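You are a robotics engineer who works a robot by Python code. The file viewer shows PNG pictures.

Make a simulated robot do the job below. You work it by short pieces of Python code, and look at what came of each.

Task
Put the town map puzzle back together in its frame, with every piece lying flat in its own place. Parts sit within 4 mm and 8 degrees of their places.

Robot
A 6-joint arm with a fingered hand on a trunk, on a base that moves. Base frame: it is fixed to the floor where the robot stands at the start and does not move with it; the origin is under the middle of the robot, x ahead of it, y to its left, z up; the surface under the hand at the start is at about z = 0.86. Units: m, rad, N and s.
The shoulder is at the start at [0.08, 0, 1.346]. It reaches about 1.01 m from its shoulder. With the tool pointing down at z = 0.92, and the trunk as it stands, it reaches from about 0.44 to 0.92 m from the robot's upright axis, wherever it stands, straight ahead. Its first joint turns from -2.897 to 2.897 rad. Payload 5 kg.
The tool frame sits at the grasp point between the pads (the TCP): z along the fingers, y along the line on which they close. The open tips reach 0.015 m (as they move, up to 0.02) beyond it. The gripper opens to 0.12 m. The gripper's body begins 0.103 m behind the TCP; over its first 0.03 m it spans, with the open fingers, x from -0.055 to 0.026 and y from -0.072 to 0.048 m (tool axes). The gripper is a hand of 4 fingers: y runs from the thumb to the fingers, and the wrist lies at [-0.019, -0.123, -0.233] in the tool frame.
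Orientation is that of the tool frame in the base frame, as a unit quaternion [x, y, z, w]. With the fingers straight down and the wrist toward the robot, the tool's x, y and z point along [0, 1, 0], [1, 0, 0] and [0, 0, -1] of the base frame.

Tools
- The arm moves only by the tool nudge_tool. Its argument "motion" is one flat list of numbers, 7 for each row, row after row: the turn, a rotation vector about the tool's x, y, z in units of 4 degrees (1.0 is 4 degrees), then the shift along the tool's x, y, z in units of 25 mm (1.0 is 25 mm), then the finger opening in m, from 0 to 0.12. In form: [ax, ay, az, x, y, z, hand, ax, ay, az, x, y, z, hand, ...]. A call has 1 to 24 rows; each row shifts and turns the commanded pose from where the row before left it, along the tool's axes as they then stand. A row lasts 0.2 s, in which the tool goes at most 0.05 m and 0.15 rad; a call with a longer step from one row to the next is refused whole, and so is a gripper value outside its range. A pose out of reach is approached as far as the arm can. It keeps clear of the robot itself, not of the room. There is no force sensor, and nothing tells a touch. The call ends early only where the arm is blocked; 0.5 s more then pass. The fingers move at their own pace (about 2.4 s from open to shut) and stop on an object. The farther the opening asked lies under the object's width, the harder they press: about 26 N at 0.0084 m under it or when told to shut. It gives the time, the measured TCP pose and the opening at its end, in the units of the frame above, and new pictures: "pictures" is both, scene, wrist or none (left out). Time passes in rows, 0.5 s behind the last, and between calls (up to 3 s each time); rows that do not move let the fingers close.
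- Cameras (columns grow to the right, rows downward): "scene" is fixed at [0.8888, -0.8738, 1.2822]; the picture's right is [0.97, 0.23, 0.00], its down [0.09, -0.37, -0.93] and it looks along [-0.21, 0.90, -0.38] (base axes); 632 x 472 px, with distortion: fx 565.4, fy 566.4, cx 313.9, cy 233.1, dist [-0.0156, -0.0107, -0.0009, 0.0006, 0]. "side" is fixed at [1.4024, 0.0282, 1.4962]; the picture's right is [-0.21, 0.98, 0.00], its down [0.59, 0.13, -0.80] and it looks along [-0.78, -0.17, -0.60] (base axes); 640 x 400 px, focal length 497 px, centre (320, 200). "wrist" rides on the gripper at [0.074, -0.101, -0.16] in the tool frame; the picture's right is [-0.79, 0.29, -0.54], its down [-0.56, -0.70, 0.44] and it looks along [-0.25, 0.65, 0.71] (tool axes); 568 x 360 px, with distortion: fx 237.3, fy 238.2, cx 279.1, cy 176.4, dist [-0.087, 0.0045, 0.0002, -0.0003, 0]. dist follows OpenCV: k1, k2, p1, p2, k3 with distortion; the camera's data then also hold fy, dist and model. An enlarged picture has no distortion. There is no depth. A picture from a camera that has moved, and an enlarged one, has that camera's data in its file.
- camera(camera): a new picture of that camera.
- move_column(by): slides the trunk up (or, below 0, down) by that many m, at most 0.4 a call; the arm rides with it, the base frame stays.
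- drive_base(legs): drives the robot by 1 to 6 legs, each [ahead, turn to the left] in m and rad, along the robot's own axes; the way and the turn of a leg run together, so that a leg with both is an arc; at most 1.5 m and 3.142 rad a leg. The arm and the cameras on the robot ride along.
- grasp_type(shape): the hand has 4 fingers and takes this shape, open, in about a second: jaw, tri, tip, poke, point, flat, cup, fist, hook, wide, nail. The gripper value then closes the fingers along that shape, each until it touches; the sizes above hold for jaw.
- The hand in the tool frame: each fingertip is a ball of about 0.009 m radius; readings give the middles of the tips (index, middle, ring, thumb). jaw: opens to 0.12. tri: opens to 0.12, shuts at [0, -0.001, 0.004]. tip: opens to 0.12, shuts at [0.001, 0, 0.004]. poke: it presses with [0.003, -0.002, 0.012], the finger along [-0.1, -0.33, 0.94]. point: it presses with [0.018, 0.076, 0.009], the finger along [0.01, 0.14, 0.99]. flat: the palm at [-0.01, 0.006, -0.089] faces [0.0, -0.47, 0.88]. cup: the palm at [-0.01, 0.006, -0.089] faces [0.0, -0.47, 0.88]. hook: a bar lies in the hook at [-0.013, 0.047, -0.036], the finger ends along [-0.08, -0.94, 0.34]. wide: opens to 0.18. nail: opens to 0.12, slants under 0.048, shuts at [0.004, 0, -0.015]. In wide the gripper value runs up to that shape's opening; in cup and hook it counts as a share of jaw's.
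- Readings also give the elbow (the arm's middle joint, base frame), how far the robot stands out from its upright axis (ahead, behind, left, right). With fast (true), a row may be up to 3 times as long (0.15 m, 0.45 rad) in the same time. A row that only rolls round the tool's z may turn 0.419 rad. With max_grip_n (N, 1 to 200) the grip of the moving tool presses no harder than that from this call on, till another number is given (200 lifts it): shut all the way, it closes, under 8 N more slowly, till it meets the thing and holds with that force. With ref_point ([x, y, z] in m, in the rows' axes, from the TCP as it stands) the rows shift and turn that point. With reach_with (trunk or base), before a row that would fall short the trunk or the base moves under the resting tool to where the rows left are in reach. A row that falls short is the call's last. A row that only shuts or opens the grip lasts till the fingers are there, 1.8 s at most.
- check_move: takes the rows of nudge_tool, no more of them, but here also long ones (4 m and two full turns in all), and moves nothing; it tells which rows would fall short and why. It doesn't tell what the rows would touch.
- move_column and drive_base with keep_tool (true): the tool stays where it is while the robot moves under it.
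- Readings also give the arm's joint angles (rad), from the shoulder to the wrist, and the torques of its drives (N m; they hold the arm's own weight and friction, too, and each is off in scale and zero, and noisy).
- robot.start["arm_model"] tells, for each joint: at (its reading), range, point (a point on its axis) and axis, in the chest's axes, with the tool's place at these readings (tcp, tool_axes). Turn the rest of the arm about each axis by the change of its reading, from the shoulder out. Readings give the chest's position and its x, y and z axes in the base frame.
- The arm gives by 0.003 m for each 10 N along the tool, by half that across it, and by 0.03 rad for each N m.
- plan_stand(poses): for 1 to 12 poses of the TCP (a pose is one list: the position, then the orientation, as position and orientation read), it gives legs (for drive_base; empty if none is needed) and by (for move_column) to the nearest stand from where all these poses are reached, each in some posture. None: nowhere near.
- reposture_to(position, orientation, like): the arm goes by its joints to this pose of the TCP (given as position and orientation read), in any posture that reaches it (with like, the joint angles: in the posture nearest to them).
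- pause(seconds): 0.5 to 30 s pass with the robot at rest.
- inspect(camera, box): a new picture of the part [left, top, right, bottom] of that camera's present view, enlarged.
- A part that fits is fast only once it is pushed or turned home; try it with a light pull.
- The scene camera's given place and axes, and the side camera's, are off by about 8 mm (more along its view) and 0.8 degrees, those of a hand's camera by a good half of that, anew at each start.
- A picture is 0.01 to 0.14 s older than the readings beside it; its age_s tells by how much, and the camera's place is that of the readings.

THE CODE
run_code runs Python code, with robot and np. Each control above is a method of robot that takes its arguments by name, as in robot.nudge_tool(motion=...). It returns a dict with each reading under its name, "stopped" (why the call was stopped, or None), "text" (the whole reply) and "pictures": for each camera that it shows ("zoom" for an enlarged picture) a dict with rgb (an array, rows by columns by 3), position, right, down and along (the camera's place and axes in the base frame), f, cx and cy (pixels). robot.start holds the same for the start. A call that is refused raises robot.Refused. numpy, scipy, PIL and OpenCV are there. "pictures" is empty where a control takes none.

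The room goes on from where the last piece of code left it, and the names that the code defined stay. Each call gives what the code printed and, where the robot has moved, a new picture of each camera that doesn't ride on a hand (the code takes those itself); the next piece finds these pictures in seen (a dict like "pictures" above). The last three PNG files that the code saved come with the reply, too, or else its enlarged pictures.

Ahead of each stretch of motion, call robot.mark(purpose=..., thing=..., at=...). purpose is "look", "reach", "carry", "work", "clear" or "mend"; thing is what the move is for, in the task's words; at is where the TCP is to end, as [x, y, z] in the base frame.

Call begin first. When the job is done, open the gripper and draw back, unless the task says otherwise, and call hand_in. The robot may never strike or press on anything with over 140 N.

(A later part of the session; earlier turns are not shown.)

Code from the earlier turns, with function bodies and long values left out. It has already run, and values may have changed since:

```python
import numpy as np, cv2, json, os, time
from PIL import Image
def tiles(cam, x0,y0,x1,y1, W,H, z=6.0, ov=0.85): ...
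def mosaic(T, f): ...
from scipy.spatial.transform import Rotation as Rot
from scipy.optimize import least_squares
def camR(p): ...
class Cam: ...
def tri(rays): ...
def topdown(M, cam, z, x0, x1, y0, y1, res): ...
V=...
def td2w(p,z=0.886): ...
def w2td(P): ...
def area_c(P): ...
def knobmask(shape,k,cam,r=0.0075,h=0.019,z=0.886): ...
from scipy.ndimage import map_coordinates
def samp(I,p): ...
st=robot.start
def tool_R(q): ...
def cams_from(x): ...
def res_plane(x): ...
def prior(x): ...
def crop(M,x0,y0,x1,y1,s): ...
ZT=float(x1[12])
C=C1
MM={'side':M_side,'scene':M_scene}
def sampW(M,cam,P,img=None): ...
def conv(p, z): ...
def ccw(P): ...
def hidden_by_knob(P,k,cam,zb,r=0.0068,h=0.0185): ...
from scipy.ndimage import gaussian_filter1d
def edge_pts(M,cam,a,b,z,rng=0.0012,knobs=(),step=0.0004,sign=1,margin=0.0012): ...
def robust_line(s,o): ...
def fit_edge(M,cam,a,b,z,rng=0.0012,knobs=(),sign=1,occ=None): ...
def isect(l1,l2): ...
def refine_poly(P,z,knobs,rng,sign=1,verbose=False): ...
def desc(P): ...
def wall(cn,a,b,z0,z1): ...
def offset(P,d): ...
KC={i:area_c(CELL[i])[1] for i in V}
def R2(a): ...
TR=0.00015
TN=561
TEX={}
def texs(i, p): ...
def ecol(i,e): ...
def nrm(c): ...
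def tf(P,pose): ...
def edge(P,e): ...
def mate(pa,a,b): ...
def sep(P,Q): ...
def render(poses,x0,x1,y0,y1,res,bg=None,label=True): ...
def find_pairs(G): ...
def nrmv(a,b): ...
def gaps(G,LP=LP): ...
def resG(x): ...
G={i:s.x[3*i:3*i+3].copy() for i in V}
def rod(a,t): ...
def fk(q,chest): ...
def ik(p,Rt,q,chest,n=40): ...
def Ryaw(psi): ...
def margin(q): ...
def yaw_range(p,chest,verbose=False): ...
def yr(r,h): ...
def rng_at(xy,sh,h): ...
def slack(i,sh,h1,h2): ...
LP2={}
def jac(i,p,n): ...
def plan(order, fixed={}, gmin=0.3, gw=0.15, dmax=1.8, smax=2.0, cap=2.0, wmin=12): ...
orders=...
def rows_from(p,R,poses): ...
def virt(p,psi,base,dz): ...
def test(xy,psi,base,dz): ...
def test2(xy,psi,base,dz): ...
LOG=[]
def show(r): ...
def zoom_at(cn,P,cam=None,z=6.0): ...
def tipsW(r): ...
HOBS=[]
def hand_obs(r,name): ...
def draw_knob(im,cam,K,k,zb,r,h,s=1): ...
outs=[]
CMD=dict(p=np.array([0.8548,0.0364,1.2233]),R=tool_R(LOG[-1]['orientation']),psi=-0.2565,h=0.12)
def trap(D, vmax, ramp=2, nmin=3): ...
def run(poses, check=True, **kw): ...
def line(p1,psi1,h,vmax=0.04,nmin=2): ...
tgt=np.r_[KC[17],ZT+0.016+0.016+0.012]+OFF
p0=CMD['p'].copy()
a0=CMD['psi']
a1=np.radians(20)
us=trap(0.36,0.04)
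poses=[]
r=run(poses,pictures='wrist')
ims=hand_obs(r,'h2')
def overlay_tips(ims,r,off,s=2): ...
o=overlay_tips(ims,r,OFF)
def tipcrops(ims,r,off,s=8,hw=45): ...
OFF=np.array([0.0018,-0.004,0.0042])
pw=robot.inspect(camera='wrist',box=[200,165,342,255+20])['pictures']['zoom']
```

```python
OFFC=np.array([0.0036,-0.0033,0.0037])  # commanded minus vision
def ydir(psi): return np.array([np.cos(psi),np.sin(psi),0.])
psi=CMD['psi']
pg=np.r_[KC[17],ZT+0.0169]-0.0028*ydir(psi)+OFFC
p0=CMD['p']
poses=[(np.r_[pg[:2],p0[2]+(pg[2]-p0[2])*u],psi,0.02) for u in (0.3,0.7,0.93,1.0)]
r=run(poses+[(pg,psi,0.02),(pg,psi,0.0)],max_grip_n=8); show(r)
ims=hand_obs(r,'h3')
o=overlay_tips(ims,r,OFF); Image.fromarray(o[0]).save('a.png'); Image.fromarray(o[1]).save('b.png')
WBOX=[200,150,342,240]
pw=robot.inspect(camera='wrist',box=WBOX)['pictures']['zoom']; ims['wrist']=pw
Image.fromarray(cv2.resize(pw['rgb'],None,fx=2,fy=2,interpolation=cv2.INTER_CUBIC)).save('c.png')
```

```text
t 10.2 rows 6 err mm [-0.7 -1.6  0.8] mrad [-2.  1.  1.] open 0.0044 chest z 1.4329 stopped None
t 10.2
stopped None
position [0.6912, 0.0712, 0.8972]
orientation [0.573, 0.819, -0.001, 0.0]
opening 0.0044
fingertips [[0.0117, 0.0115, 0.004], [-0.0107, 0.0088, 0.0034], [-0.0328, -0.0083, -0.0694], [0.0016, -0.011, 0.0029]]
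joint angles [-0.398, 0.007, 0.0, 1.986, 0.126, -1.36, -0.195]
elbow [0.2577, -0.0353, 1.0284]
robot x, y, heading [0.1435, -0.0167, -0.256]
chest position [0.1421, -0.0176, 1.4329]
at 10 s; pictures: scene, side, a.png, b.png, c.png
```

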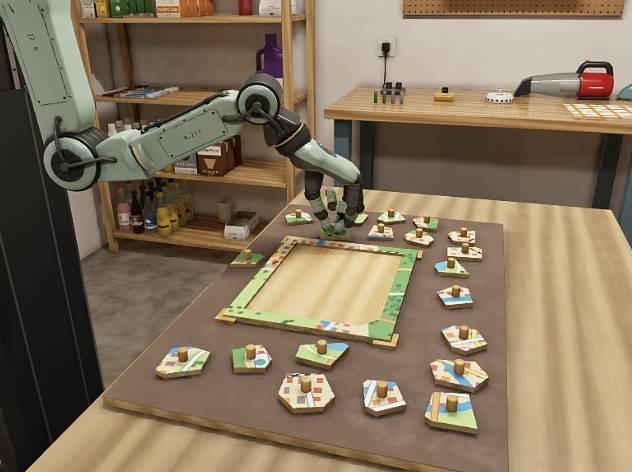

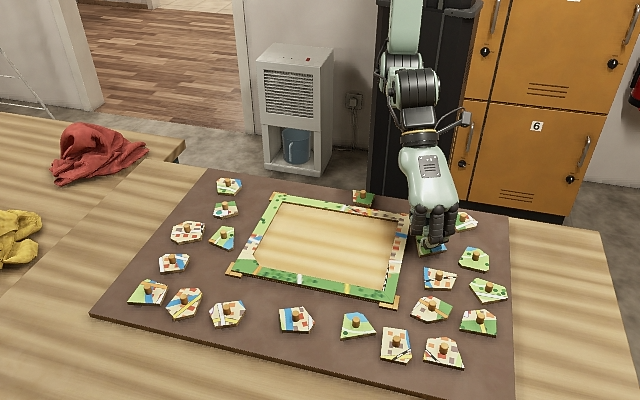

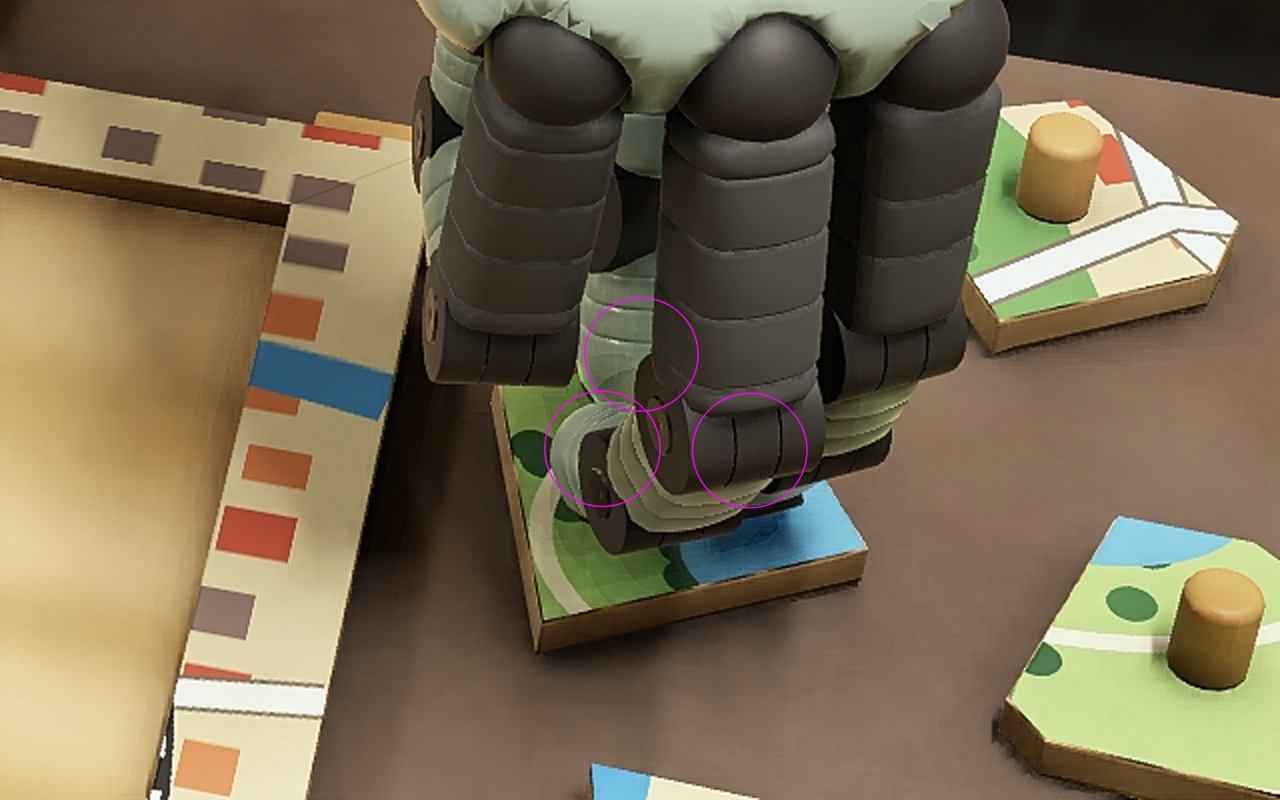

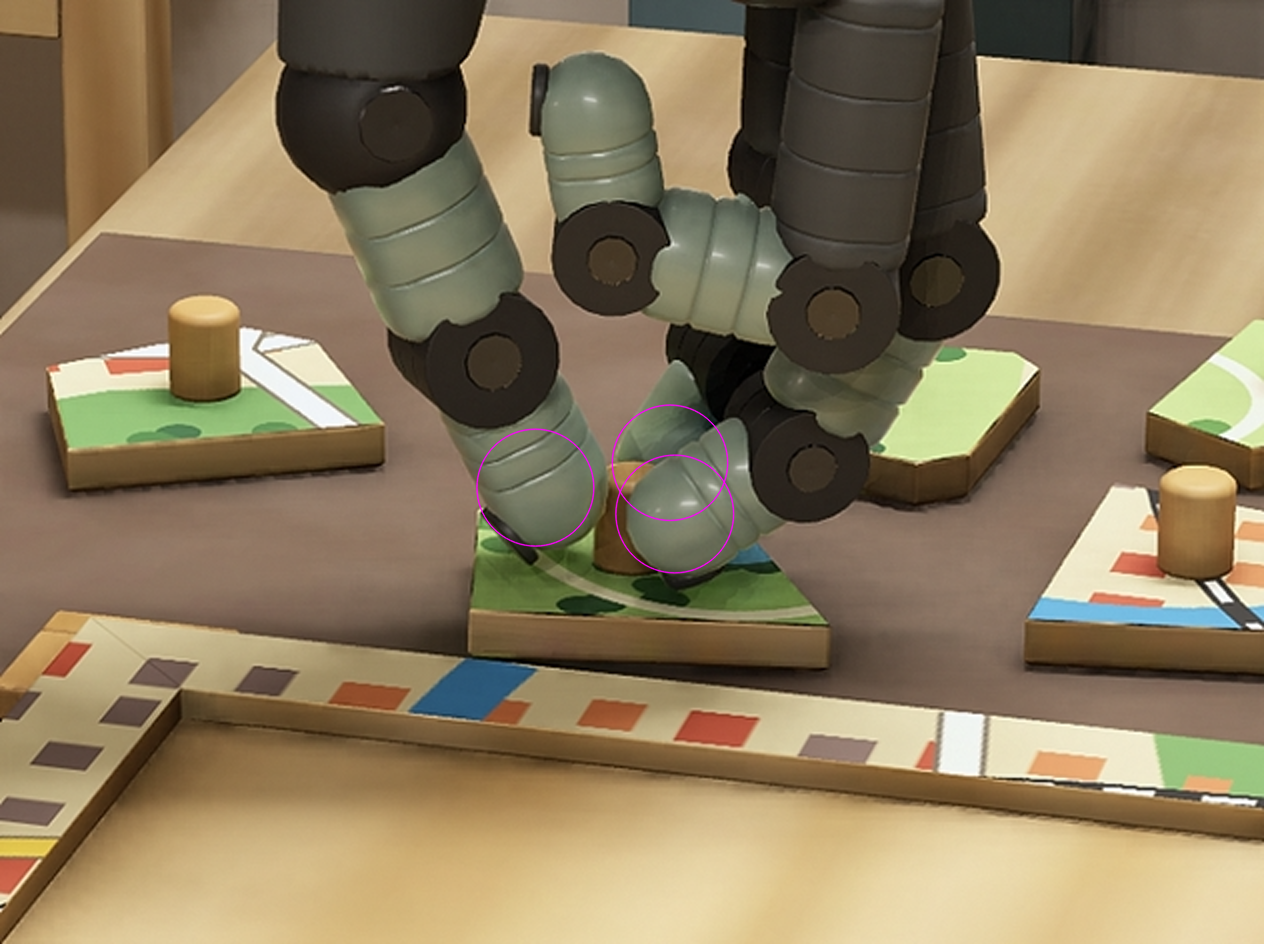

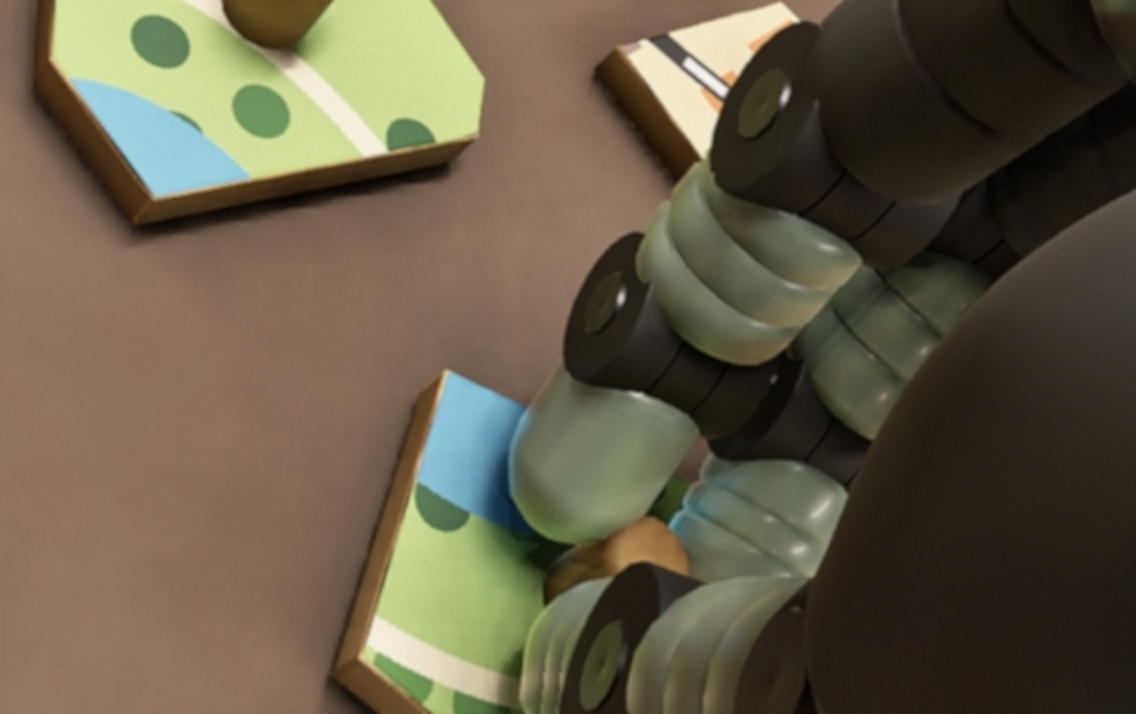

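```python
def rs_(img,uv):
    uv=np.asarray(uv,np.float32); sh=uv.shape[:-1]; u=uv.reshape(-1,2); n=len(u); w=1024; pad=(-n)%w
    u=np.concatenate([u,np.zeros((pad,2),np.float32)]).reshape(-1,w,2)
    return cv2.remap(img,u[...,0],u[...,1],cv2.INTER_LINEAR,borderMode=cv2.BORDER_REPLICATE).reshape(-1,3)[:n].reshape(sh+(3,))
def texl(i,p): return rs_(TEX[i]['rgb'],(np.asarray(p)/TR+TN//2)[...,::-1])
DS=0.00008; PH=10; po=np.arange(-PH,PH+1)*DS
MODEL={}
def build_model(i):
    I=cv2.GaussianBlur(TEX[i]['rgb'],(0,0),1.3)
    gx_=cv2.Sobel(I,cv2.CV_32F,0,1)/8; gy_=cv2.Sobel(I,cv2.CV_32F,1,0)/8
    a,b,c=[cv2.GaussianBlur(v.sum(-1),(0,0),1.5) for v in (gx_*gx_,gx_*gy_,gy_*gy_)]
    th=0.5*np.arctan2(2*b,a-c); mag=np.sqrt((gx_**2+gy_**2).sum(-1)); coh=np.sqrt((a-c)**2+4*b*b)/(a+c+1e-6)
    ok=cv2.erode(TEX[i]['valid'].astype(np.uint8),cv2.getStructuringElement(cv2.MORPH_ELLIPSE,(15,15)))>0
    ii,jj=np.nonzero(ok&(mag>(3.5 if i==18 else 5))&(coh>0.8)); n=np.c_[np.cos(th[ii,jj]),np.sin(th[ii,jj])]
    keep=np.ones(len(ii),bool)
    for s_ in (-1,1): keep&=mag[ii,jj]>=map_coordinates(mag,[ii+s_*n[:,0],jj+s_*n[:,1]],order=1)
    p=(np.c_[ii,jj][keep]-TN//2)*TR; n=n[keep]
    _,idx=np.unique(np.floor(p/0.0006).astype(int),axis=0,return_index=True); p=p[idx]; n=n[idx]
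    prof=texl(i,p[:,None]+n[:,None]*po[None,:,None]); prof=gaussian_filter1d(prof,1.0,axis=1); prof-=prof.mean(1,keepdims=True)
    op=[];on=[]
    for e in range(len(LP2[i])):
        a_,b_=edge(LP2[i],e); L=np.linalg.norm(b_-a_)
        for u in np.arange(0.001,L-0.001,0.0006): op.append(a_+(b_-a_)*u/L); on.append(nrmv(a_,b_))
    op=np.array(op);on=np.array(on)
    ii,jj=np.nonzero(ok[::6,::6]); dp=(np.c_[ii,jj]*6-TN//2)*TR
    MODEL[i]=dict(p=p,n=n,prof=prof,op=op,on=on,oc=texl(i,op-on*0.0008),dp=dp,dc=texl(i,dp))
for i in V: build_model(i)
print([len(MODEL[i]['p']) for i in V])
FING={'thumb':[(0.0016,-0.011,0.003),(0.0,-0.019,-0.019),(0,-0.033,-0.058),(0,-0.035,-0.1)],
'mid':[(-0.0107,0.0088,0.0034),(-0.0115,0.028,-0.005),(-0.012,0.045,-0.031),(-0.012,0.035,-0.085)],
'idx':[(0.0117,0.0115,0.004),(0.013,0.022,-0.015),(0.014,0.035,-0.042),(0.015,0.032,-0.09)],
'ring':[(-0.033,-0.008,-0.069),(-0.034,-0.007,-0.045),(-0.035,0.025,-0.04),(-0.036,0.03,-0.09)]}
def hand_balls(pv,Rt):
    B=[]
    for k,L in FING.items():
        L=np.array(L)
        for s_,(a,b) in enumerate(zip(L[:-1],L[1:])):
            for u in np.linspace(0,1,7): B.append(np.r_[a+(b-a)*u,0.0112+0.001*s_+(0.002*s_ if k=='thumb' else 0)])
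    for y in (-0.06,-0.03,0.0,0.02):
        for x in (-0.035,-0.015,0.005): B.append([x,y,-0.115+min(y,0)*0.5,0.027])
    B=np.array(B); B[:,:3]=B[:,:3]@Rt.T+pv; return B
def knob_balls(k,zb): return np.array([[k[0],k[1],zb+h,0.0066] for h in (0.001,0.004,0.007,0.010,0.012)])
def visible(P,cam,B):
    if B is None or len(B)==0: return np.ones(len(P),bool)
    d=cam.pos-P; d/=np.linalg.norm(d,axis=1)[:,None]; w=B[None,:,:3]-P[:,None]; t=np.maximum((w*d[:,None]).sum(-1),0)
    return ~(((w**2).sum(-1)-t*t)<B[:,3]**2).any(1)
def poseR(x): return Rot.from_rotvec([x[4],x[5],0]).as_matrix()@Rot.from_rotvec([0,0,x[3]]).as_matrix()   # x,y,z(top),theta,tx,ty
def l2w(x,p,dz=0): return np.concatenate([p,np.full(p.shape[:-1]+(1,),dz)],-1)@poseR(x).T+x[:3]
def inimg(uv,K,m=3): H,W=K['rgb'].shape[:2]; return (uv[...,0]>m)&(uv[...,0]<W-m)&(uv[...,1]>m)&(uv[...,1]<H-m)
def chroma(c): l=np.log(c+12.); m=l.mean(-1,keepdims=True); return l-m,m[...,0]
def coarse(i,x,ims,B,rng=0.005,arng=12,zr=(0,)):
    Md=MODEL[i]; sub=slice(None,None,2); dp=Md['dp'][sub]; ch,lm=chroma(Md['dc'][sub]); best=None
    dd=np.arange(-rng,rng+1e-9,0.0007); D=np.array([(a,b,c) for a in dd for b in dd for c in zr])
    vis={cn:visible(l2w(x,dp),C[cn],B) for cn in C if cn in ims}
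    for th in np.radians(np.arange(-arng,arng+0.1,2)):
        y=x.copy(); y[3]+=th; P=l2w(y,dp); cost=0
        for cn in vis:
            v=vis[cn]
            if v.sum()<20: continue
            c,l=chroma(rs_(ims[cn]['f32'],C[cn].proj(P[v][None]+D[:,None],ims[cn])))
            dc=c-ch[v]; dc-=np.clip(np.median(dc,axis=1,keepdims=True),-0.06,0.06); dl=l-lm[v]; dl-=np.median(dl,axis=1,keepdims=True)
            cost=cost+np.minimum(np.linalg.norm(dc,axis=-1)/0.18+np.abs(dl)/0.8,1.3).sum(1)
        k=cost.argmin()
        if best is None or cost[k]<best[0]: y[:3]+=D[k]; best=(cost[k],y)
    return best[1]
from numpy.lib.stride_tricks import sliding_window_view as swv
def subpk(S):
    j=np.clip(S.argmax(1),1,S.shape[1]-2); r_=np.arange(len(S)); a,b,c=S[r_,j-1],S[r_,j],S[r_,j+1]
    return j+np.clip(0.5*(a-c)/np.minimum(a-2*b+c,-1e-9),-1,1),b,(S.argmax(1)==j)
def measure(i,x,K,cam,B,rng,outline=True):
    Md=MODEL[i]; N=int(rng/DS); obs=[]
    B2=knob_balls(x[:2],x[2]) if B is None else np.vstack([B,knob_balls(x[:2],x[2])])
    P=l2w(x,Md['p']); v=visible(P,cam,B2)&inimg(cam.proj(P,K),K); p,n,pr=Md['p'][v],Md['n'][v],Md['prof'][v]
    if len(p):
        oo=np.arange(-N-PH,N+PH+1)*DS
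        I=gaussian_filter1d(rs_(K['f32'],cam.proj(l2w(x,p[:,None]+n[:,None]*oo[None,:,None]),K)),1.0,axis=1)
        Wn=swv(I,2*PH+1,axis=1); Wn=Wn-Wn.mean(-1,keepdims=True); nr=np.sqrt((Wn**2).sum((-1,-2)))+1e-3; n0=np.sqrt((pr**2).sum((1,2)))
        S=np.einsum('abcd,adc->ab',Wn,pr)/nr/n0[:,None]; S=np.where(nr/n0[:,None]>0.15,S,0)
        j,b,ok=subpk(S); ok&=b>0.85
        obs.append((p[ok],n[ok],(j[ok]-N)*DS,np.zeros(ok.sum()),np.ones(ok.sum())))
    if outline:
        P=l2w(x,Md['op']); v=visible(P,cam,B2)&inimg(cam.proj(P,K),K); p,n,oc=Md['op'][v],Md['on'][v],Md['oc'][v]
        if len(p):
            oo=np.arange(-N-8,N+9)*DS
            I=rs_(K['f32'],cam.proj(l2w(x,p[:,None]+n[:,None]*oo[None,:,None]),K))
            g=np.linalg.norm(gaussian_filter1d(I,1.5,axis=1,order=1),axis=-1)[:,8:-8]
            ci,li=chroma(I[:,:-16]); c0,l0=chroma(oc)
            w=np.exp(-(np.linalg.norm(ci-c0[:,None],axis=-1)/0.2)**2)*np.exp(-(np.maximum(l0[:,None]-li-0.7,0)/0.3)**2)
            j0=(g*w).argmax(1); g2=np.where(np.abs(np.arange(2*N+1)[None]-j0[:,None])<=3,g,0)
            j,b,ok=subpk(g2); ok&=(g*w).max(1)>1.5
            obs.append((p[ok],n[ok],(j[ok]-N)*DS,np.zeros(ok.sum()),np.full(ok.sum(),0.7)))
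    if not obs: return None
    p,n,o,dz,w=[np.concatenate(v) for v in zip(*obs)]
    q=p+n*o[:,None]; uv=cam.proj(l2w(x,q),K); tv=cam.proj(l2w(x,q+np.c_[-n[:,1],n[:,0]]*0.001),K)-uv
    ni=np.c_[tv[:,1],-tv[:,0]]; ni/=np.linalg.norm(ni,axis=1)[:,None]+1e-12
    return p,uv,ni,w
def track(i,x,ims,B=None,free=(0,1,2,3,4,5),rngs=(0.002,0.0012,0.0008,0.0005),sig=(0.01,0.01,0.004,0.3,0.06,0.06),cams=None,outline=True):
    x=np.array(x,float); xp=x.copy(); free=list(free); cams=cams or {cn:C[cn] for cn in C if cn in ims}
    for rng in rngs:
        O={cn:measure(i,x,ims[cn],cams[cn],B,rng,outline) for cn in cams}; O={k:v for k,v in O.items() if v is not None}
        def res(z):
            y=x.copy(); y[free]=z
            return np.concatenate([((cams[cn].proj(l2w(y,o[0]),ims[cn])-o[1])*o[2]).sum(1)*o[3] for cn,o in O.items()]+[(z-xp[free])/np.array(sig)[free]*1.0])
        s=least_squares(res,x[free],loss='cauchy',f_scale=max(0.35,rng*700),x_scale=np.array([1e-3,1e-3,1e-3,0.03,0.03,0.03])[free]); x[free]=s.x
    k=0; info={}
    for cn,o in O.items():
        f=s.fun[k:k+len(o[0])]; k+=len(o[0]); info[cn]=(len(f),int((abs(f)<0.6).sum()),round(float(np.median(abs(f))),2) if len(f) else None)
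    sd=np.sqrt(np.diag(np.linalg.pinv(s.jac.T@s.jac)))*0.6
    return x,info,sd
def prep(ims):
    for K in ims.values():
        if 'f32' not in K: K['f32']=K['rgb'].astype(np.float32)
    return ims
def fmt(x): return 'xy %.2f %.2f z %.2f th %.2f tilt %.2f %.2f'%(x[0]*1e3,x[1]*1e3,(x[2]-ZT)*1e3,np.degrees(x[3]),np.degrees(x[4]),np.degrees(x[5]))
def viz(ims,items,name='a.png',s=3,hw=(135,110),B=None):
    out=[]
    for cn in C:
        K=ims[cn]; u,v=C[cn].proj(items[0][1][:3],K).astype(int)
        I=cv2.copyMakeBorder(K['rgb'],200,200,200,200,cv2.BORDER_CONSTANT)[v+200-hw[1]:v+200+hw[1],u+200-hw[0]:u+200+hw[0]]
        im=cv2.resize((255*(I/255.)**0.85).astype(np.uint8),None,fx=s,fy=s,interpolation=cv2.INTER_CUBIC); o=np.array([u-hw[0],v-hw[1]])
        for i,x in items:
            uv=(C[cn].proj(l2w(x,LP2[i]),K)-o+0.5)*s-0.5
            cv2.polylines(im,[(uv*16).astype(np.int32)],True,(255,0,255),1,cv2.LINE_AA,4)
        if B is not None:
            for b in B:
                uv=(C[cn].proj(b[:3],K)-o+0.5)*s; cv2.circle(im,(int(uv[0]),int(uv[1])),int(b[3]*K['f']/np.linalg.norm(b[:3]-C[cn].pos)*s),(0,255,255),1)
        out.append(im)
    Image.fromarray(np.hstack(out)).save(name)
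prep(MM)
for i in (17,5,19):
    x=np.r_[KC[i]+0.0007,ZT+0.0005,0.02,0,0]; y,info,sd=track(i,x,MM); print(i,fmt(y-np.r_[KC[i],0,0,0,0]),info,(sd*1e3).round(2))
prep(ims); B=hand_balls(CMD['p']-OFFC,CMD['R'])
t=time.time(); x=coarse(17,np.r_[KC[17],ZT,0,0,0],ims,B); print(fmt(x),time.time()-t)
x,info,sd=track(17,x,ims,B); print(fmt(x),info,(sd*1e3).round(2),KC[17],time.time()-t); xg=x
viz(ims,[(17,x)]); viz(ims,[(17,x)],'b.png',s=2,hw=(190,190),B=B)
```

```text
[829, 488, 1226, 393, 735, 665, 873, 879, 621, 340, 729, 611, 647, 534, 684, 709, 460, 586, 1157, 212]
17 xy -0.01 0.00 z -0.00 th 0.00 tilt -0.02 0.01 {'side': (791, 777, 0.02), 'scene': (741, 703, 0.09)} [0.01 0.01 0.01 0.71 0.76 0.64]
5 xy -0.04 0.01 z 0.01 th 0.03 tilt 0.05 -0.09 {'side': (877, 861, 0.1), 'scene': (864, 828, 0.19)} [0.01 0.01 0.01 0.45 0.49 0.64]
19 xy 0.02 -0.02 z -0.01 th -0.08 tilt 0.01 -0.06 {'side': (434, 433, 0.07), 'scene': (426, 406, 0.14)} [0.03 0.02 0.02 1.41 1.2  1.04]
xy 692.96 80.44 z 0.00 th -6.00 tilt 0.00 0.00 0.9566960334777832
xy 692.53 78.22 z 1.00 th -2.06 tilt -1.00 2.07 {'side': (288, 253, 0.16), 'scene': (462, 446, 0.13)} [0.03 0.04 0.03 1.85 1.58 1.27] [0.69095683 0.07704254] 1.3051252365112305
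at 10 s; pictures: a.png, b.png
```

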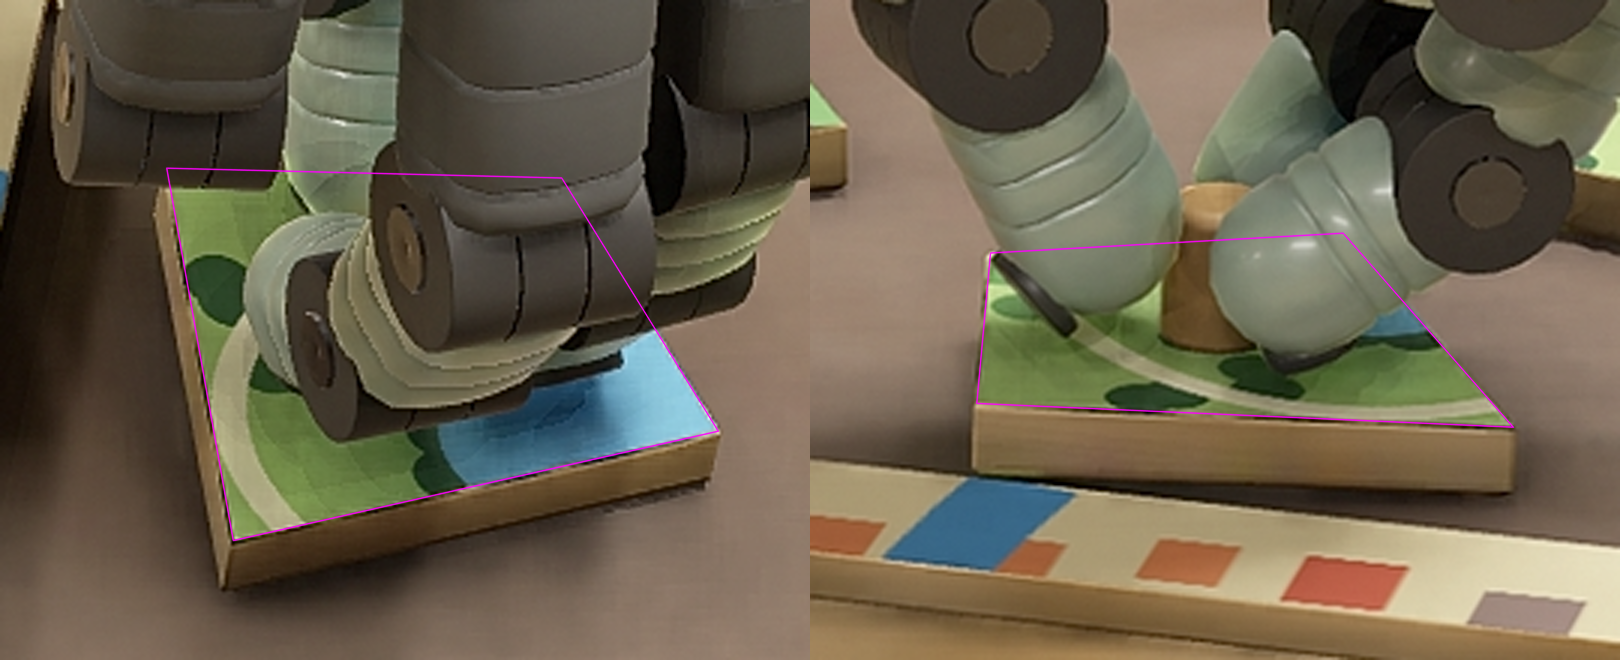

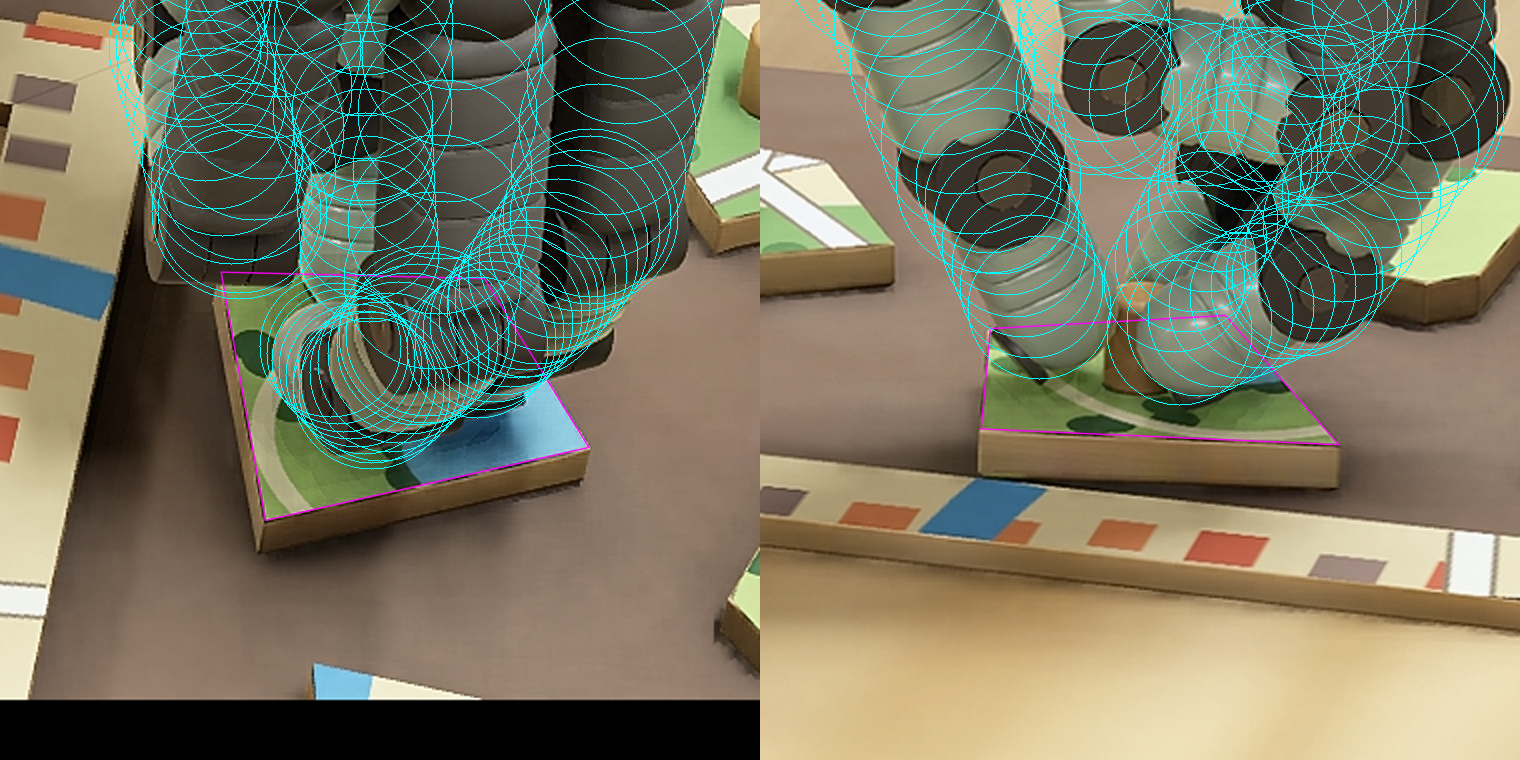

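```python
def Rof(psi,tau): return Ryaw(psi)@Rot.from_rotvec([tau[0],tau[1],0]).as_matrix()
def split(R,near):
    s=least_squares(lambda v:Rot.from_matrix(Rof(v[0],v[1:]).T@R).as_rotvec(),[near,0,0],xtol=1e-12,ftol=1e-12); return s.x[0],s.x[1:]
CMD['tau']=np.zeros(2)
def run(poses,check=True,**kw):
    # poses: list of (p,psi,tau,h)
    n=len(poses); chunks=[poses] if n<=24 else [poses[:n-12],poses[n-12:]]
    if check:
        for ch in ([poses] if n<=24 else [poses[::-1][::2][::-1]]):
            t=robot.check_move(motion=rows_from(CMD['p'],CMD['R'],[(np.array(p),Rof(a,ta),h) for p,a,ta,h in ch]))['text']
            if not t.startswith('every row'): raise RuntimeError(t)
    for ch in chunks:
        m=rows_from(CMD['p'],CMD['R'],[(np.array(p),Rof(a,ta),h) for p,a,ta,h in ch])
        r=robot.nudge_tool(motion=m,**kw)
        p,a,ta,h=ch[-1]; CMD.update(p=np.array(p,float),psi=a,tau=np.array(ta,float),R=Rof(a,ta),h=h)
        r['cmd']=dict(CMD); LOG.append(r)
        e=np.array(r['position'])-CMD['p']; er=Rot.from_matrix(tool_R(r['orientation'])@CMD['R'].T).as_rotvec()
        print('  t %.1f'%r['t'],'rows',len(ch),'err mm',(e*1e3).round(1),'mrad',(er*1e3).round(0),'open',r['opening'],'chest z',r['chest position'][2],'stopped',r['stopped'])
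        if r['stopped']: raise RuntimeError(r['text'])
    return r
def off(p): return OFFC
def tcpv(): return CMD['p']-off(CMD['p'])
def pose_for(xm,xt):
    dR=poseR(xt)@poseR(xm).T; pv=xt[:3]+dR@(tcpv()-xm[:3]); psi,tau=split(dR@CMD['R'],CMD['psi']+xt[3]-xm[3])
    return pv+off(pv),psi,tau
def arch(p1,psi1,tau1,h,zc,up=(0.16,0.5,0.83,1.0),down=(0.17,0.52,0.86,1.0),ov0=2,ov1=2,hs=None):
    p0,a0,t0=CMD['p'],CMD['psi'],CMD['tau']
    D=max(np.linalg.norm((p1-p0)[:2])/0.042,abs(psi1-a0)/0.143); us=trap(D,1,nmin=5)
    us=np.r_[np.zeros(len(up)-ov0),us,np.ones(len(down)-ov1)]; n=len(us)
    z=np.full(n,zc); z[:len(up)]=p0[2]+(zc-p0[2])*np.array(up); z[n-len(down):]=zc+(p1[2]-zc)*np.array(down)
    return [(np.r_[p0[:2]+(p1-p0)[:2]*u,zz],a0+(psi1-a0)*u,t0+(tau1-t0)*u,h if hs is None or k>=len(hs) else hs[k]) for k,(u,zz) in enumerate(zip(us,z))]
ORDER=orders['corners']; FIXED={}; PLACED={}
ZP=ZT+0.003
def target(i,PL,key): d=PL[key][i]; return np.r_[G[i][:2]+d[:2]*1e-3,ZP,G[i][2]+d[2]/25,0,0]
def look(P): return prep({cn:zoom_at(cn,P) for cn in C})
def others(i): 
    L=[knob_balls(PLACED[j][:2],PLACED[j][2]) if j in PLACED else knob_balls(KC[j],ZT) for j in V if j!=i]
    return np.vstack(L)
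def see(i,x0,hand=True,crs=True,name='a.png',**kw):
    ims=look(x0[:3]); B=others(i); B=B[np.linalg.norm(B[:,:2]-x0[:2],axis=1)<0.11]
    if hand: B=np.vstack([B,hand_balls(tcpv(),CMD['R'])])
    x=coarse(i,x0,ims,B,**kw) if crs else x0
    x,info,sd=track(i,x,ims,B); print(' see',i,fmt(x),info,'sd',(sd*1e3).round(2))
    if name: viz(ims,[(i,x)],name)
    SEEN.append((i,x,dict(CMD),ims)); return x,info,sd
SEEN=[(17,xg,dict(CMD),ims)]
PL=plan(ORDER,FIXED); print(PL['X'][17],PL['Y'][17])
xt=target(17,PL,'Y'); xt[2]=ZT+0.015
p1,a1,t1=pose_for(xg,xt)
robot.mark(purpose='carry',thing='puzzle piece with the pond corner',at=[float(v) for v in p1-[0,0,0.012]])
r=run(arch(p1,a1,t1,0.0,CMD['p'][2]+0.042)); print(r['fingertips'])
xh,_,_=see(17,xt,zr=(-0.002,0,0.002)); print('want',fmt(xt))
```

```text
[-0.3436782   0.1310874  -0.00000008] [ 1.37915796  1.23667837 -0.00000008]
  t 13.3 rows 14 err mm [0.1 0.1 0.8] mrad [2. 3. 3.] open 0.0014 chest z 1.4329 stopped None
[[0.0119, 0.0101, 0.0058], [-0.0122, 0.0077, 0.0049], [-0.0334, -0.0054, -0.0763], [0.0002, -0.0097, 0.0023]]
 see 17 xy 650.97 -201.85 z 14.15 th -10.42 tilt -0.01 2.06 {'side': (307, 286, 0.23), 'scene': (472, 391, 0.2)} sd [0.02 0.04 0.02 1.8  1.84 1.34]
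want xy 651.47 -201.31 z 15.00 th -16.04 tilt 0.00 0.00
at 13 s; pictures: scene, side, a.png
```

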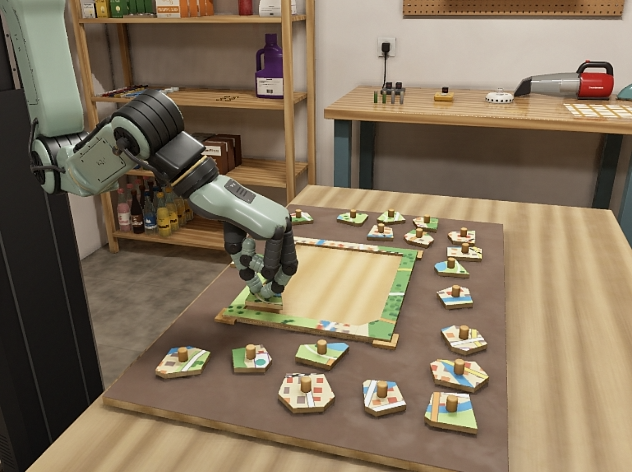

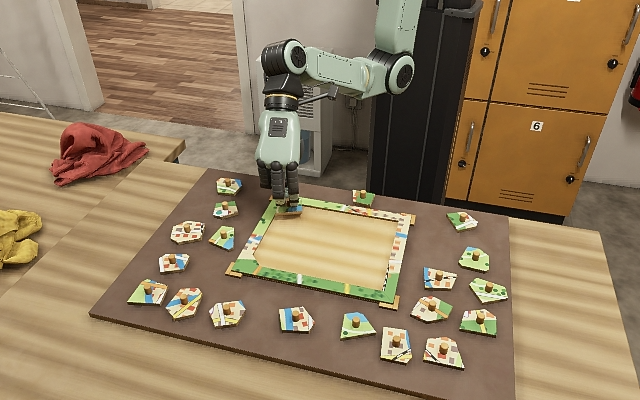

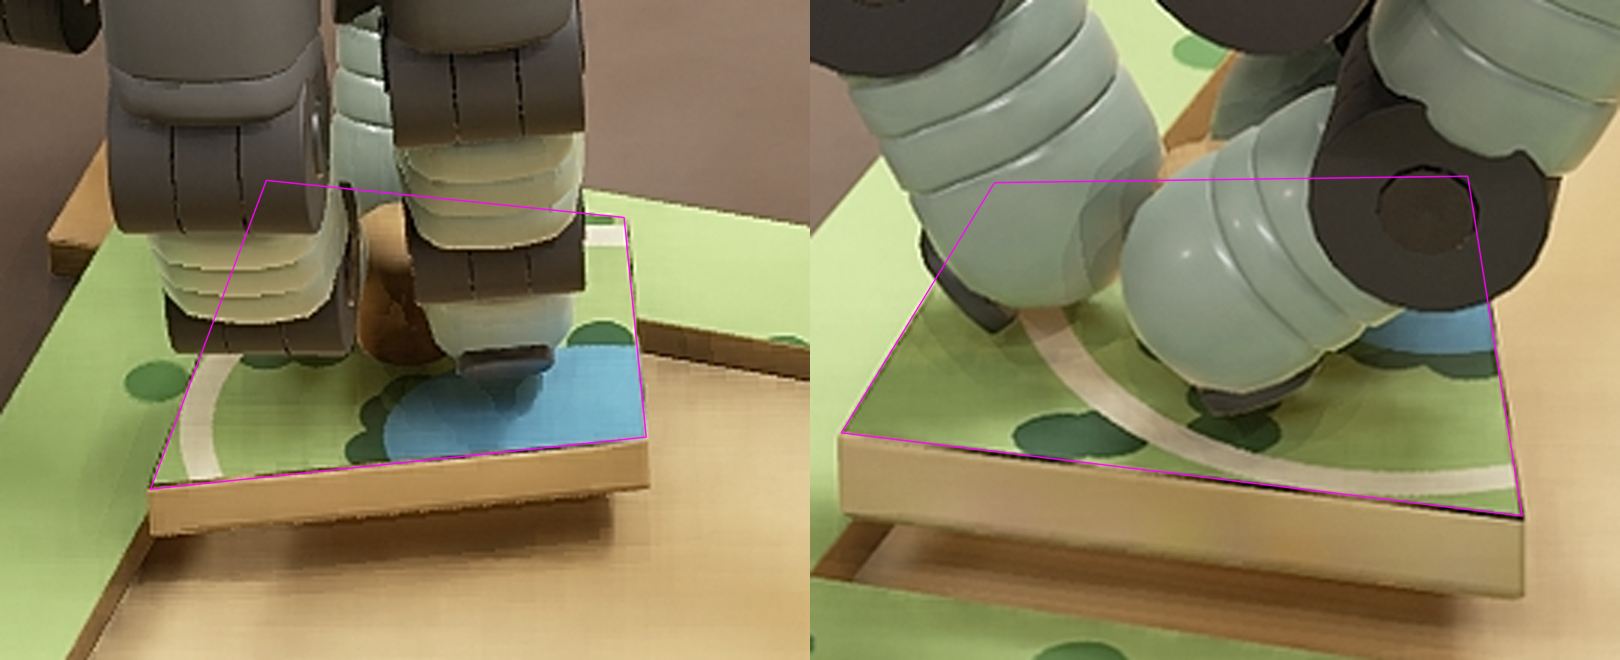

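```python
def descend(xm,xt,h=0.0):
    p1,a1,t1=pose_for(xm,xt); p0,a0,t0=CMD['p'],CMD['psi'],CMD['tau']
    us=(0.6,1,1,1,1); zs=(0.05,0.2,0.55,0.87,1.0)
    return [(np.r_[p0[:2]+(p1-p0)[:2]*u,p0[2]+(p1-p0)[2]*w],a0+(a1-a0)*u,t0+(t1-t0)*u,h) for u,w in zip(us,zs)]
xt=target(17,PL,'Y'); xt[2]=ZP+0.001
r=run(descend(xh,xt)); print(r['fingertips'])
xl,_,_=see(17,xt,crs=False); print('want',fmt(xt)); print('final',fmt(target(17,PL,'X')))
```

```text
t 14.5 rows 5 err mm [-1.4 -0.8  0.6] mrad [-4.  2.  3.] open 0.0001 chest z 1.433 stopped None
[[0.0113, 0.0103, 0.0046], [-0.0121, 0.0075, 0.0054], [-0.0334, -0.0054, -0.0763], [0.0003, -0.0096, 0.0044]]
 see 17 xy 650.88 -201.70 z 4.05 th -18.86 tilt -0.00 -0.01 {'side': (343, 335, 0.13), 'scene': (476, 457, 0.14)} sd [0.02 0.03 0.02 1.31 1.33 1.  ]
want xy 651.47 -201.31 z 4.00 th -16.04 tilt 0.00 0.00
final xy 649.74 -202.42 z 3.00 th -16.04 tilt 0.00 0.00
at 15 s; pictures: scene, side, a.png
```

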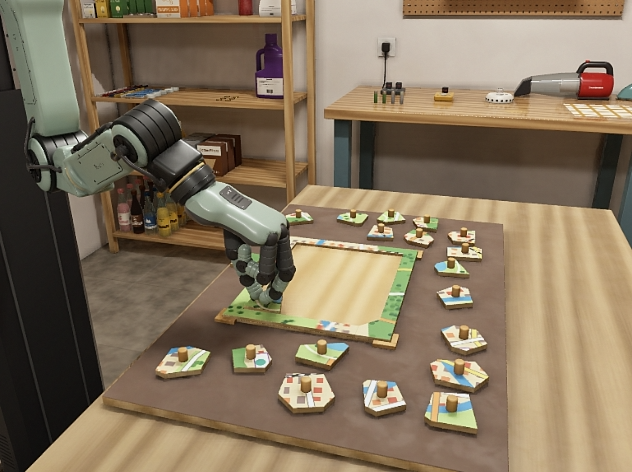

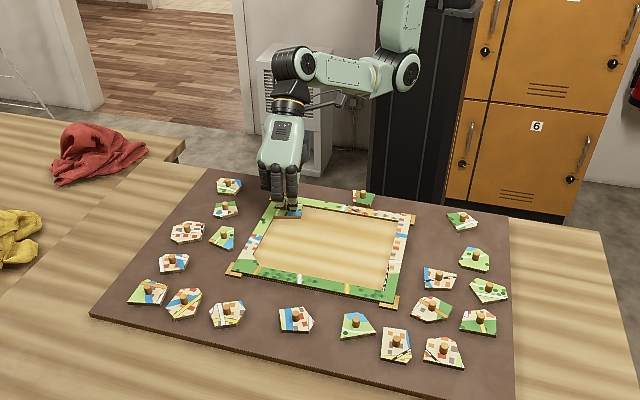

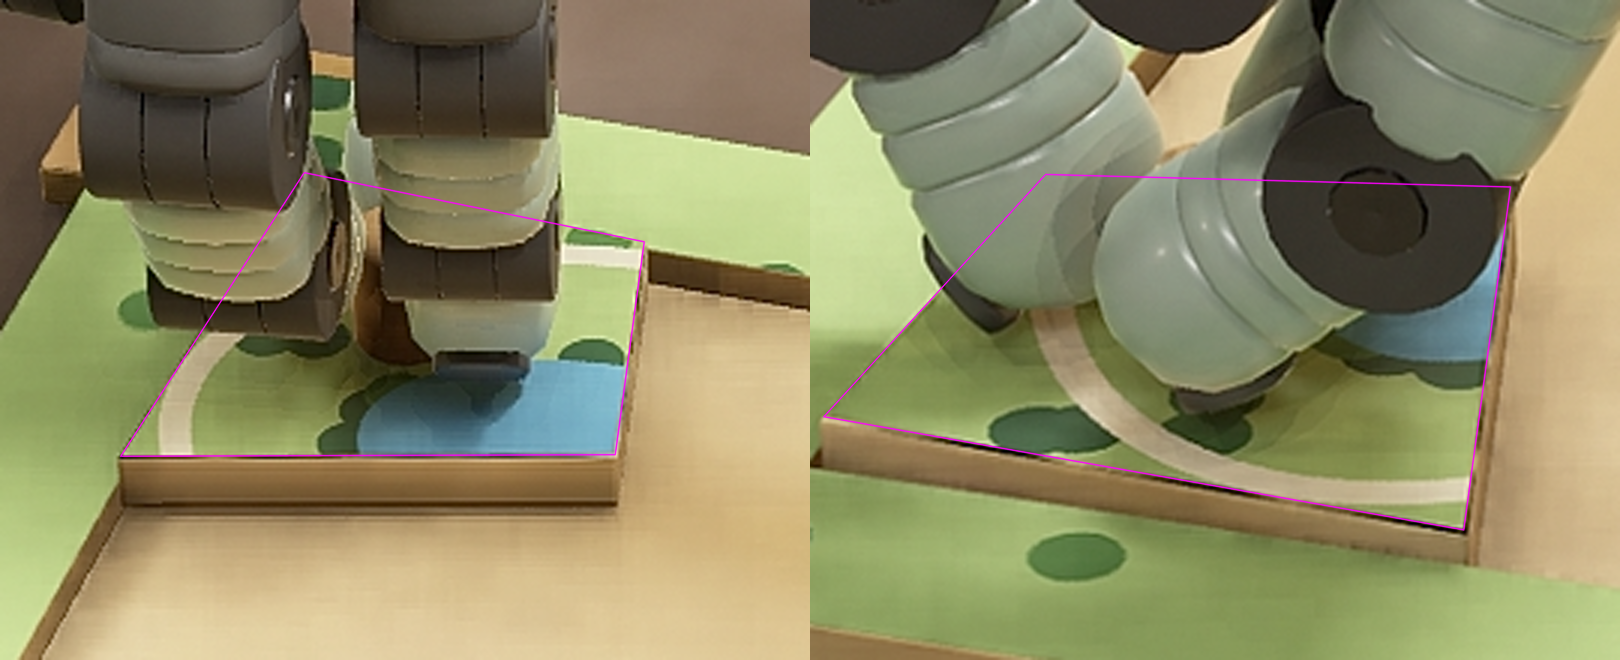

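```python
for k in range(3):
    x_,_,_=see(17,xl,crs=False,name=None)
r=robot.camera(camera='wrist'); print(r['text'][:600])
print(LOG[-1]['text'])
print(LOG[-2]['text'])
```

```text
see 17 xy 650.85 -201.68 z 4.07 th -18.92 tilt -0.09 -0.02 {'side': (349, 344, 0.1), 'scene': (483, 449, 0.15)} sd [0.02 0.03 0.02 1.34 1.28 0.99]
 see 17 xy 650.85 -201.68 z 4.07 th -18.92 tilt -0.09 -0.02 {'side': (348, 343, 0.1), 'scene': (484, 449, 0.15)} sd [0.02 0.03 0.02 1.35 1.28 0.99]
 see 17 xy 650.86 -201.68 z 4.07 th -18.92 tilt -0.09 -0.02 {'side': (347, 342, 0.1), 'scene': (485, 450, 0.15)} sd [0.02 0.03 0.02 1.35 1.29 0.99]
taken
t: 14.5
position: [0.6483, -0.2055, 0.9005]
orientation: [0.703, 0.71, 0.025, 0.027]
opening: 0.0001
shape: tri
fingertips: [[0.0113, 0.0103, 0.0046], [-0.0121, 0.0075, 0.0054], [-0.0334, -0.0054, -0.0763], [0.0003, -0.0096, 0.0044]]
joint angles: [0.318, -0.052, 0.0, 2.028, 0.38, -1.36, -0.546]
joint torques: [-0.91, 10.88, 2.19, 14.35, 0.69, 1.36, 0.06]
elbow: [0.2338, -0.0482, 1.0262]
joints allow a turn about the tool's z of: [1.92, -1.222]
trunk travel left (down, up): [-0.715, 0.125]
robot x, y, heading: [0.1435, -0.0167, -0.256]
stands out: [0.596, 0.296, 0.338, 0.338]
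chest position: [0.142, -0.0176, 1.433]
chest axes: [[0.9671, -0.2542, 0.0001], [0.2542, 0.9671, 0.0], [-0.0001, 0.0, 1.0]]
t: 13.3
position: [0.65, -0.2057, 0.911]
orientation: [0.668, 0.744, 0.016, 0.01]
opening: 0.0014
shape: tri
fingertips: [[0.0119, 0.0101, 0.0058], [-0.0122, 0.0077, 0.0049], [-0.0334, -0.0054, -0.0763], [0.0002, -0.0097, 0.0023]]
joint angles: [0.335, 0.003, 0.0, 2.014, 0.426, -1.475, -0.62]
joint torques: [-1.75, 13.83, 2.24, 16.51, 1.03, 1.63, 0.07]
elbow: [0.253, -0.0609, 1.0263]
joints allow a turn about the tool's z of: [1.92, -1.047]
trunk travel left (down, up): [-0.715, 0.125]
robot x, y, heading: [0.1435, -0.0167, -0.256]
stands out: [0.599, 0.296, 0.338, 0.338]
chest position: [0.1421, -0.0176, 1.4329]
chest axes: [[0.9671, -0.2543, 0.0], [0.2543, 0.9671, 0.0], [0.0, 0.0, 1.0]]
at 15 s; pictures: 127_zoom.png, 128_zoom.png, 129_zoom.png
```

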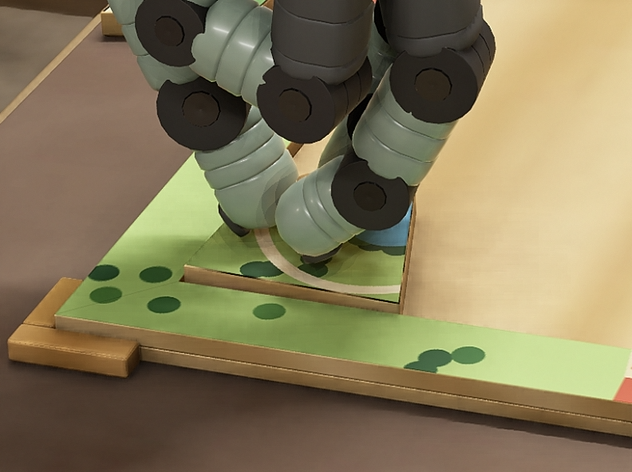

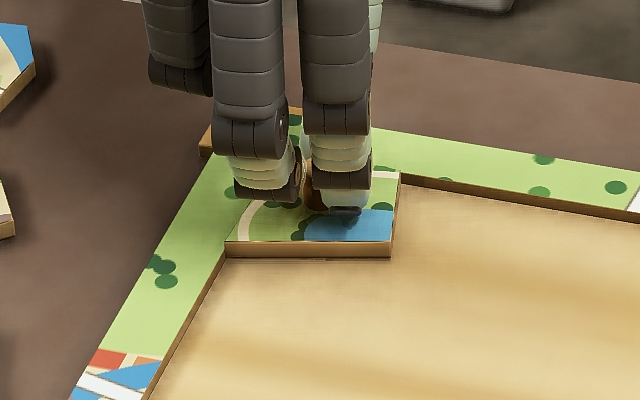

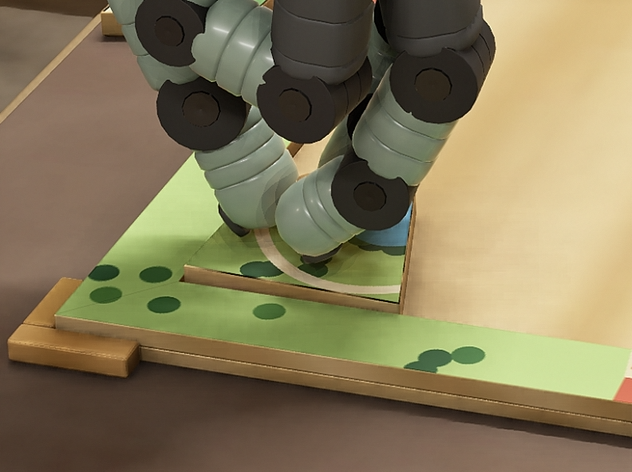

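```python
def slide(xm,xt,h=0.0,us=(0.6,1.0)):
    p1,a1,t1=pose_for(xm,xt); p0,a0,t0=CMD['p'],CMD['psi'],CMD['tau']
    return [(p0+(p1-p0)*u,a0+(a1-a0)*u,t0+(t1-t0)*u,h) for u in us]
xt=target(17,PL,'X'); xt[2]=ZP+0.0001
r=run(slide(x_,xt)); print(r['fingertips'])
xf,_,_=see(17,xt,crs=False); print('want',fmt(xt))
```

```text
t 15.4 rows 2 err mm [-1.5 -0.5  2. ] mrad [6. 0. 2.] open 0.0003 chest z 1.4329 stopped None
[[0.0121, 0.0106, 0.0058], [-0.0121, 0.0075, 0.0038], [-0.0333, -0.0046, -0.0786], [-0.0005, -0.0082, 0.0038]]
 see 17 xy 650.25 -201.61 z 4.00 th -18.12 tilt -0.14 -0.00 {'side': (357, 351, 0.15), 'scene': (440, 421, 0.13)} sd [0.02 0.03 0.02 1.38 1.34 0.98]
want xy 649.74 -202.42 z 3.10 th -16.04 tilt 0.00 0.00
at 15 s; pictures: scene, side, a.png
```

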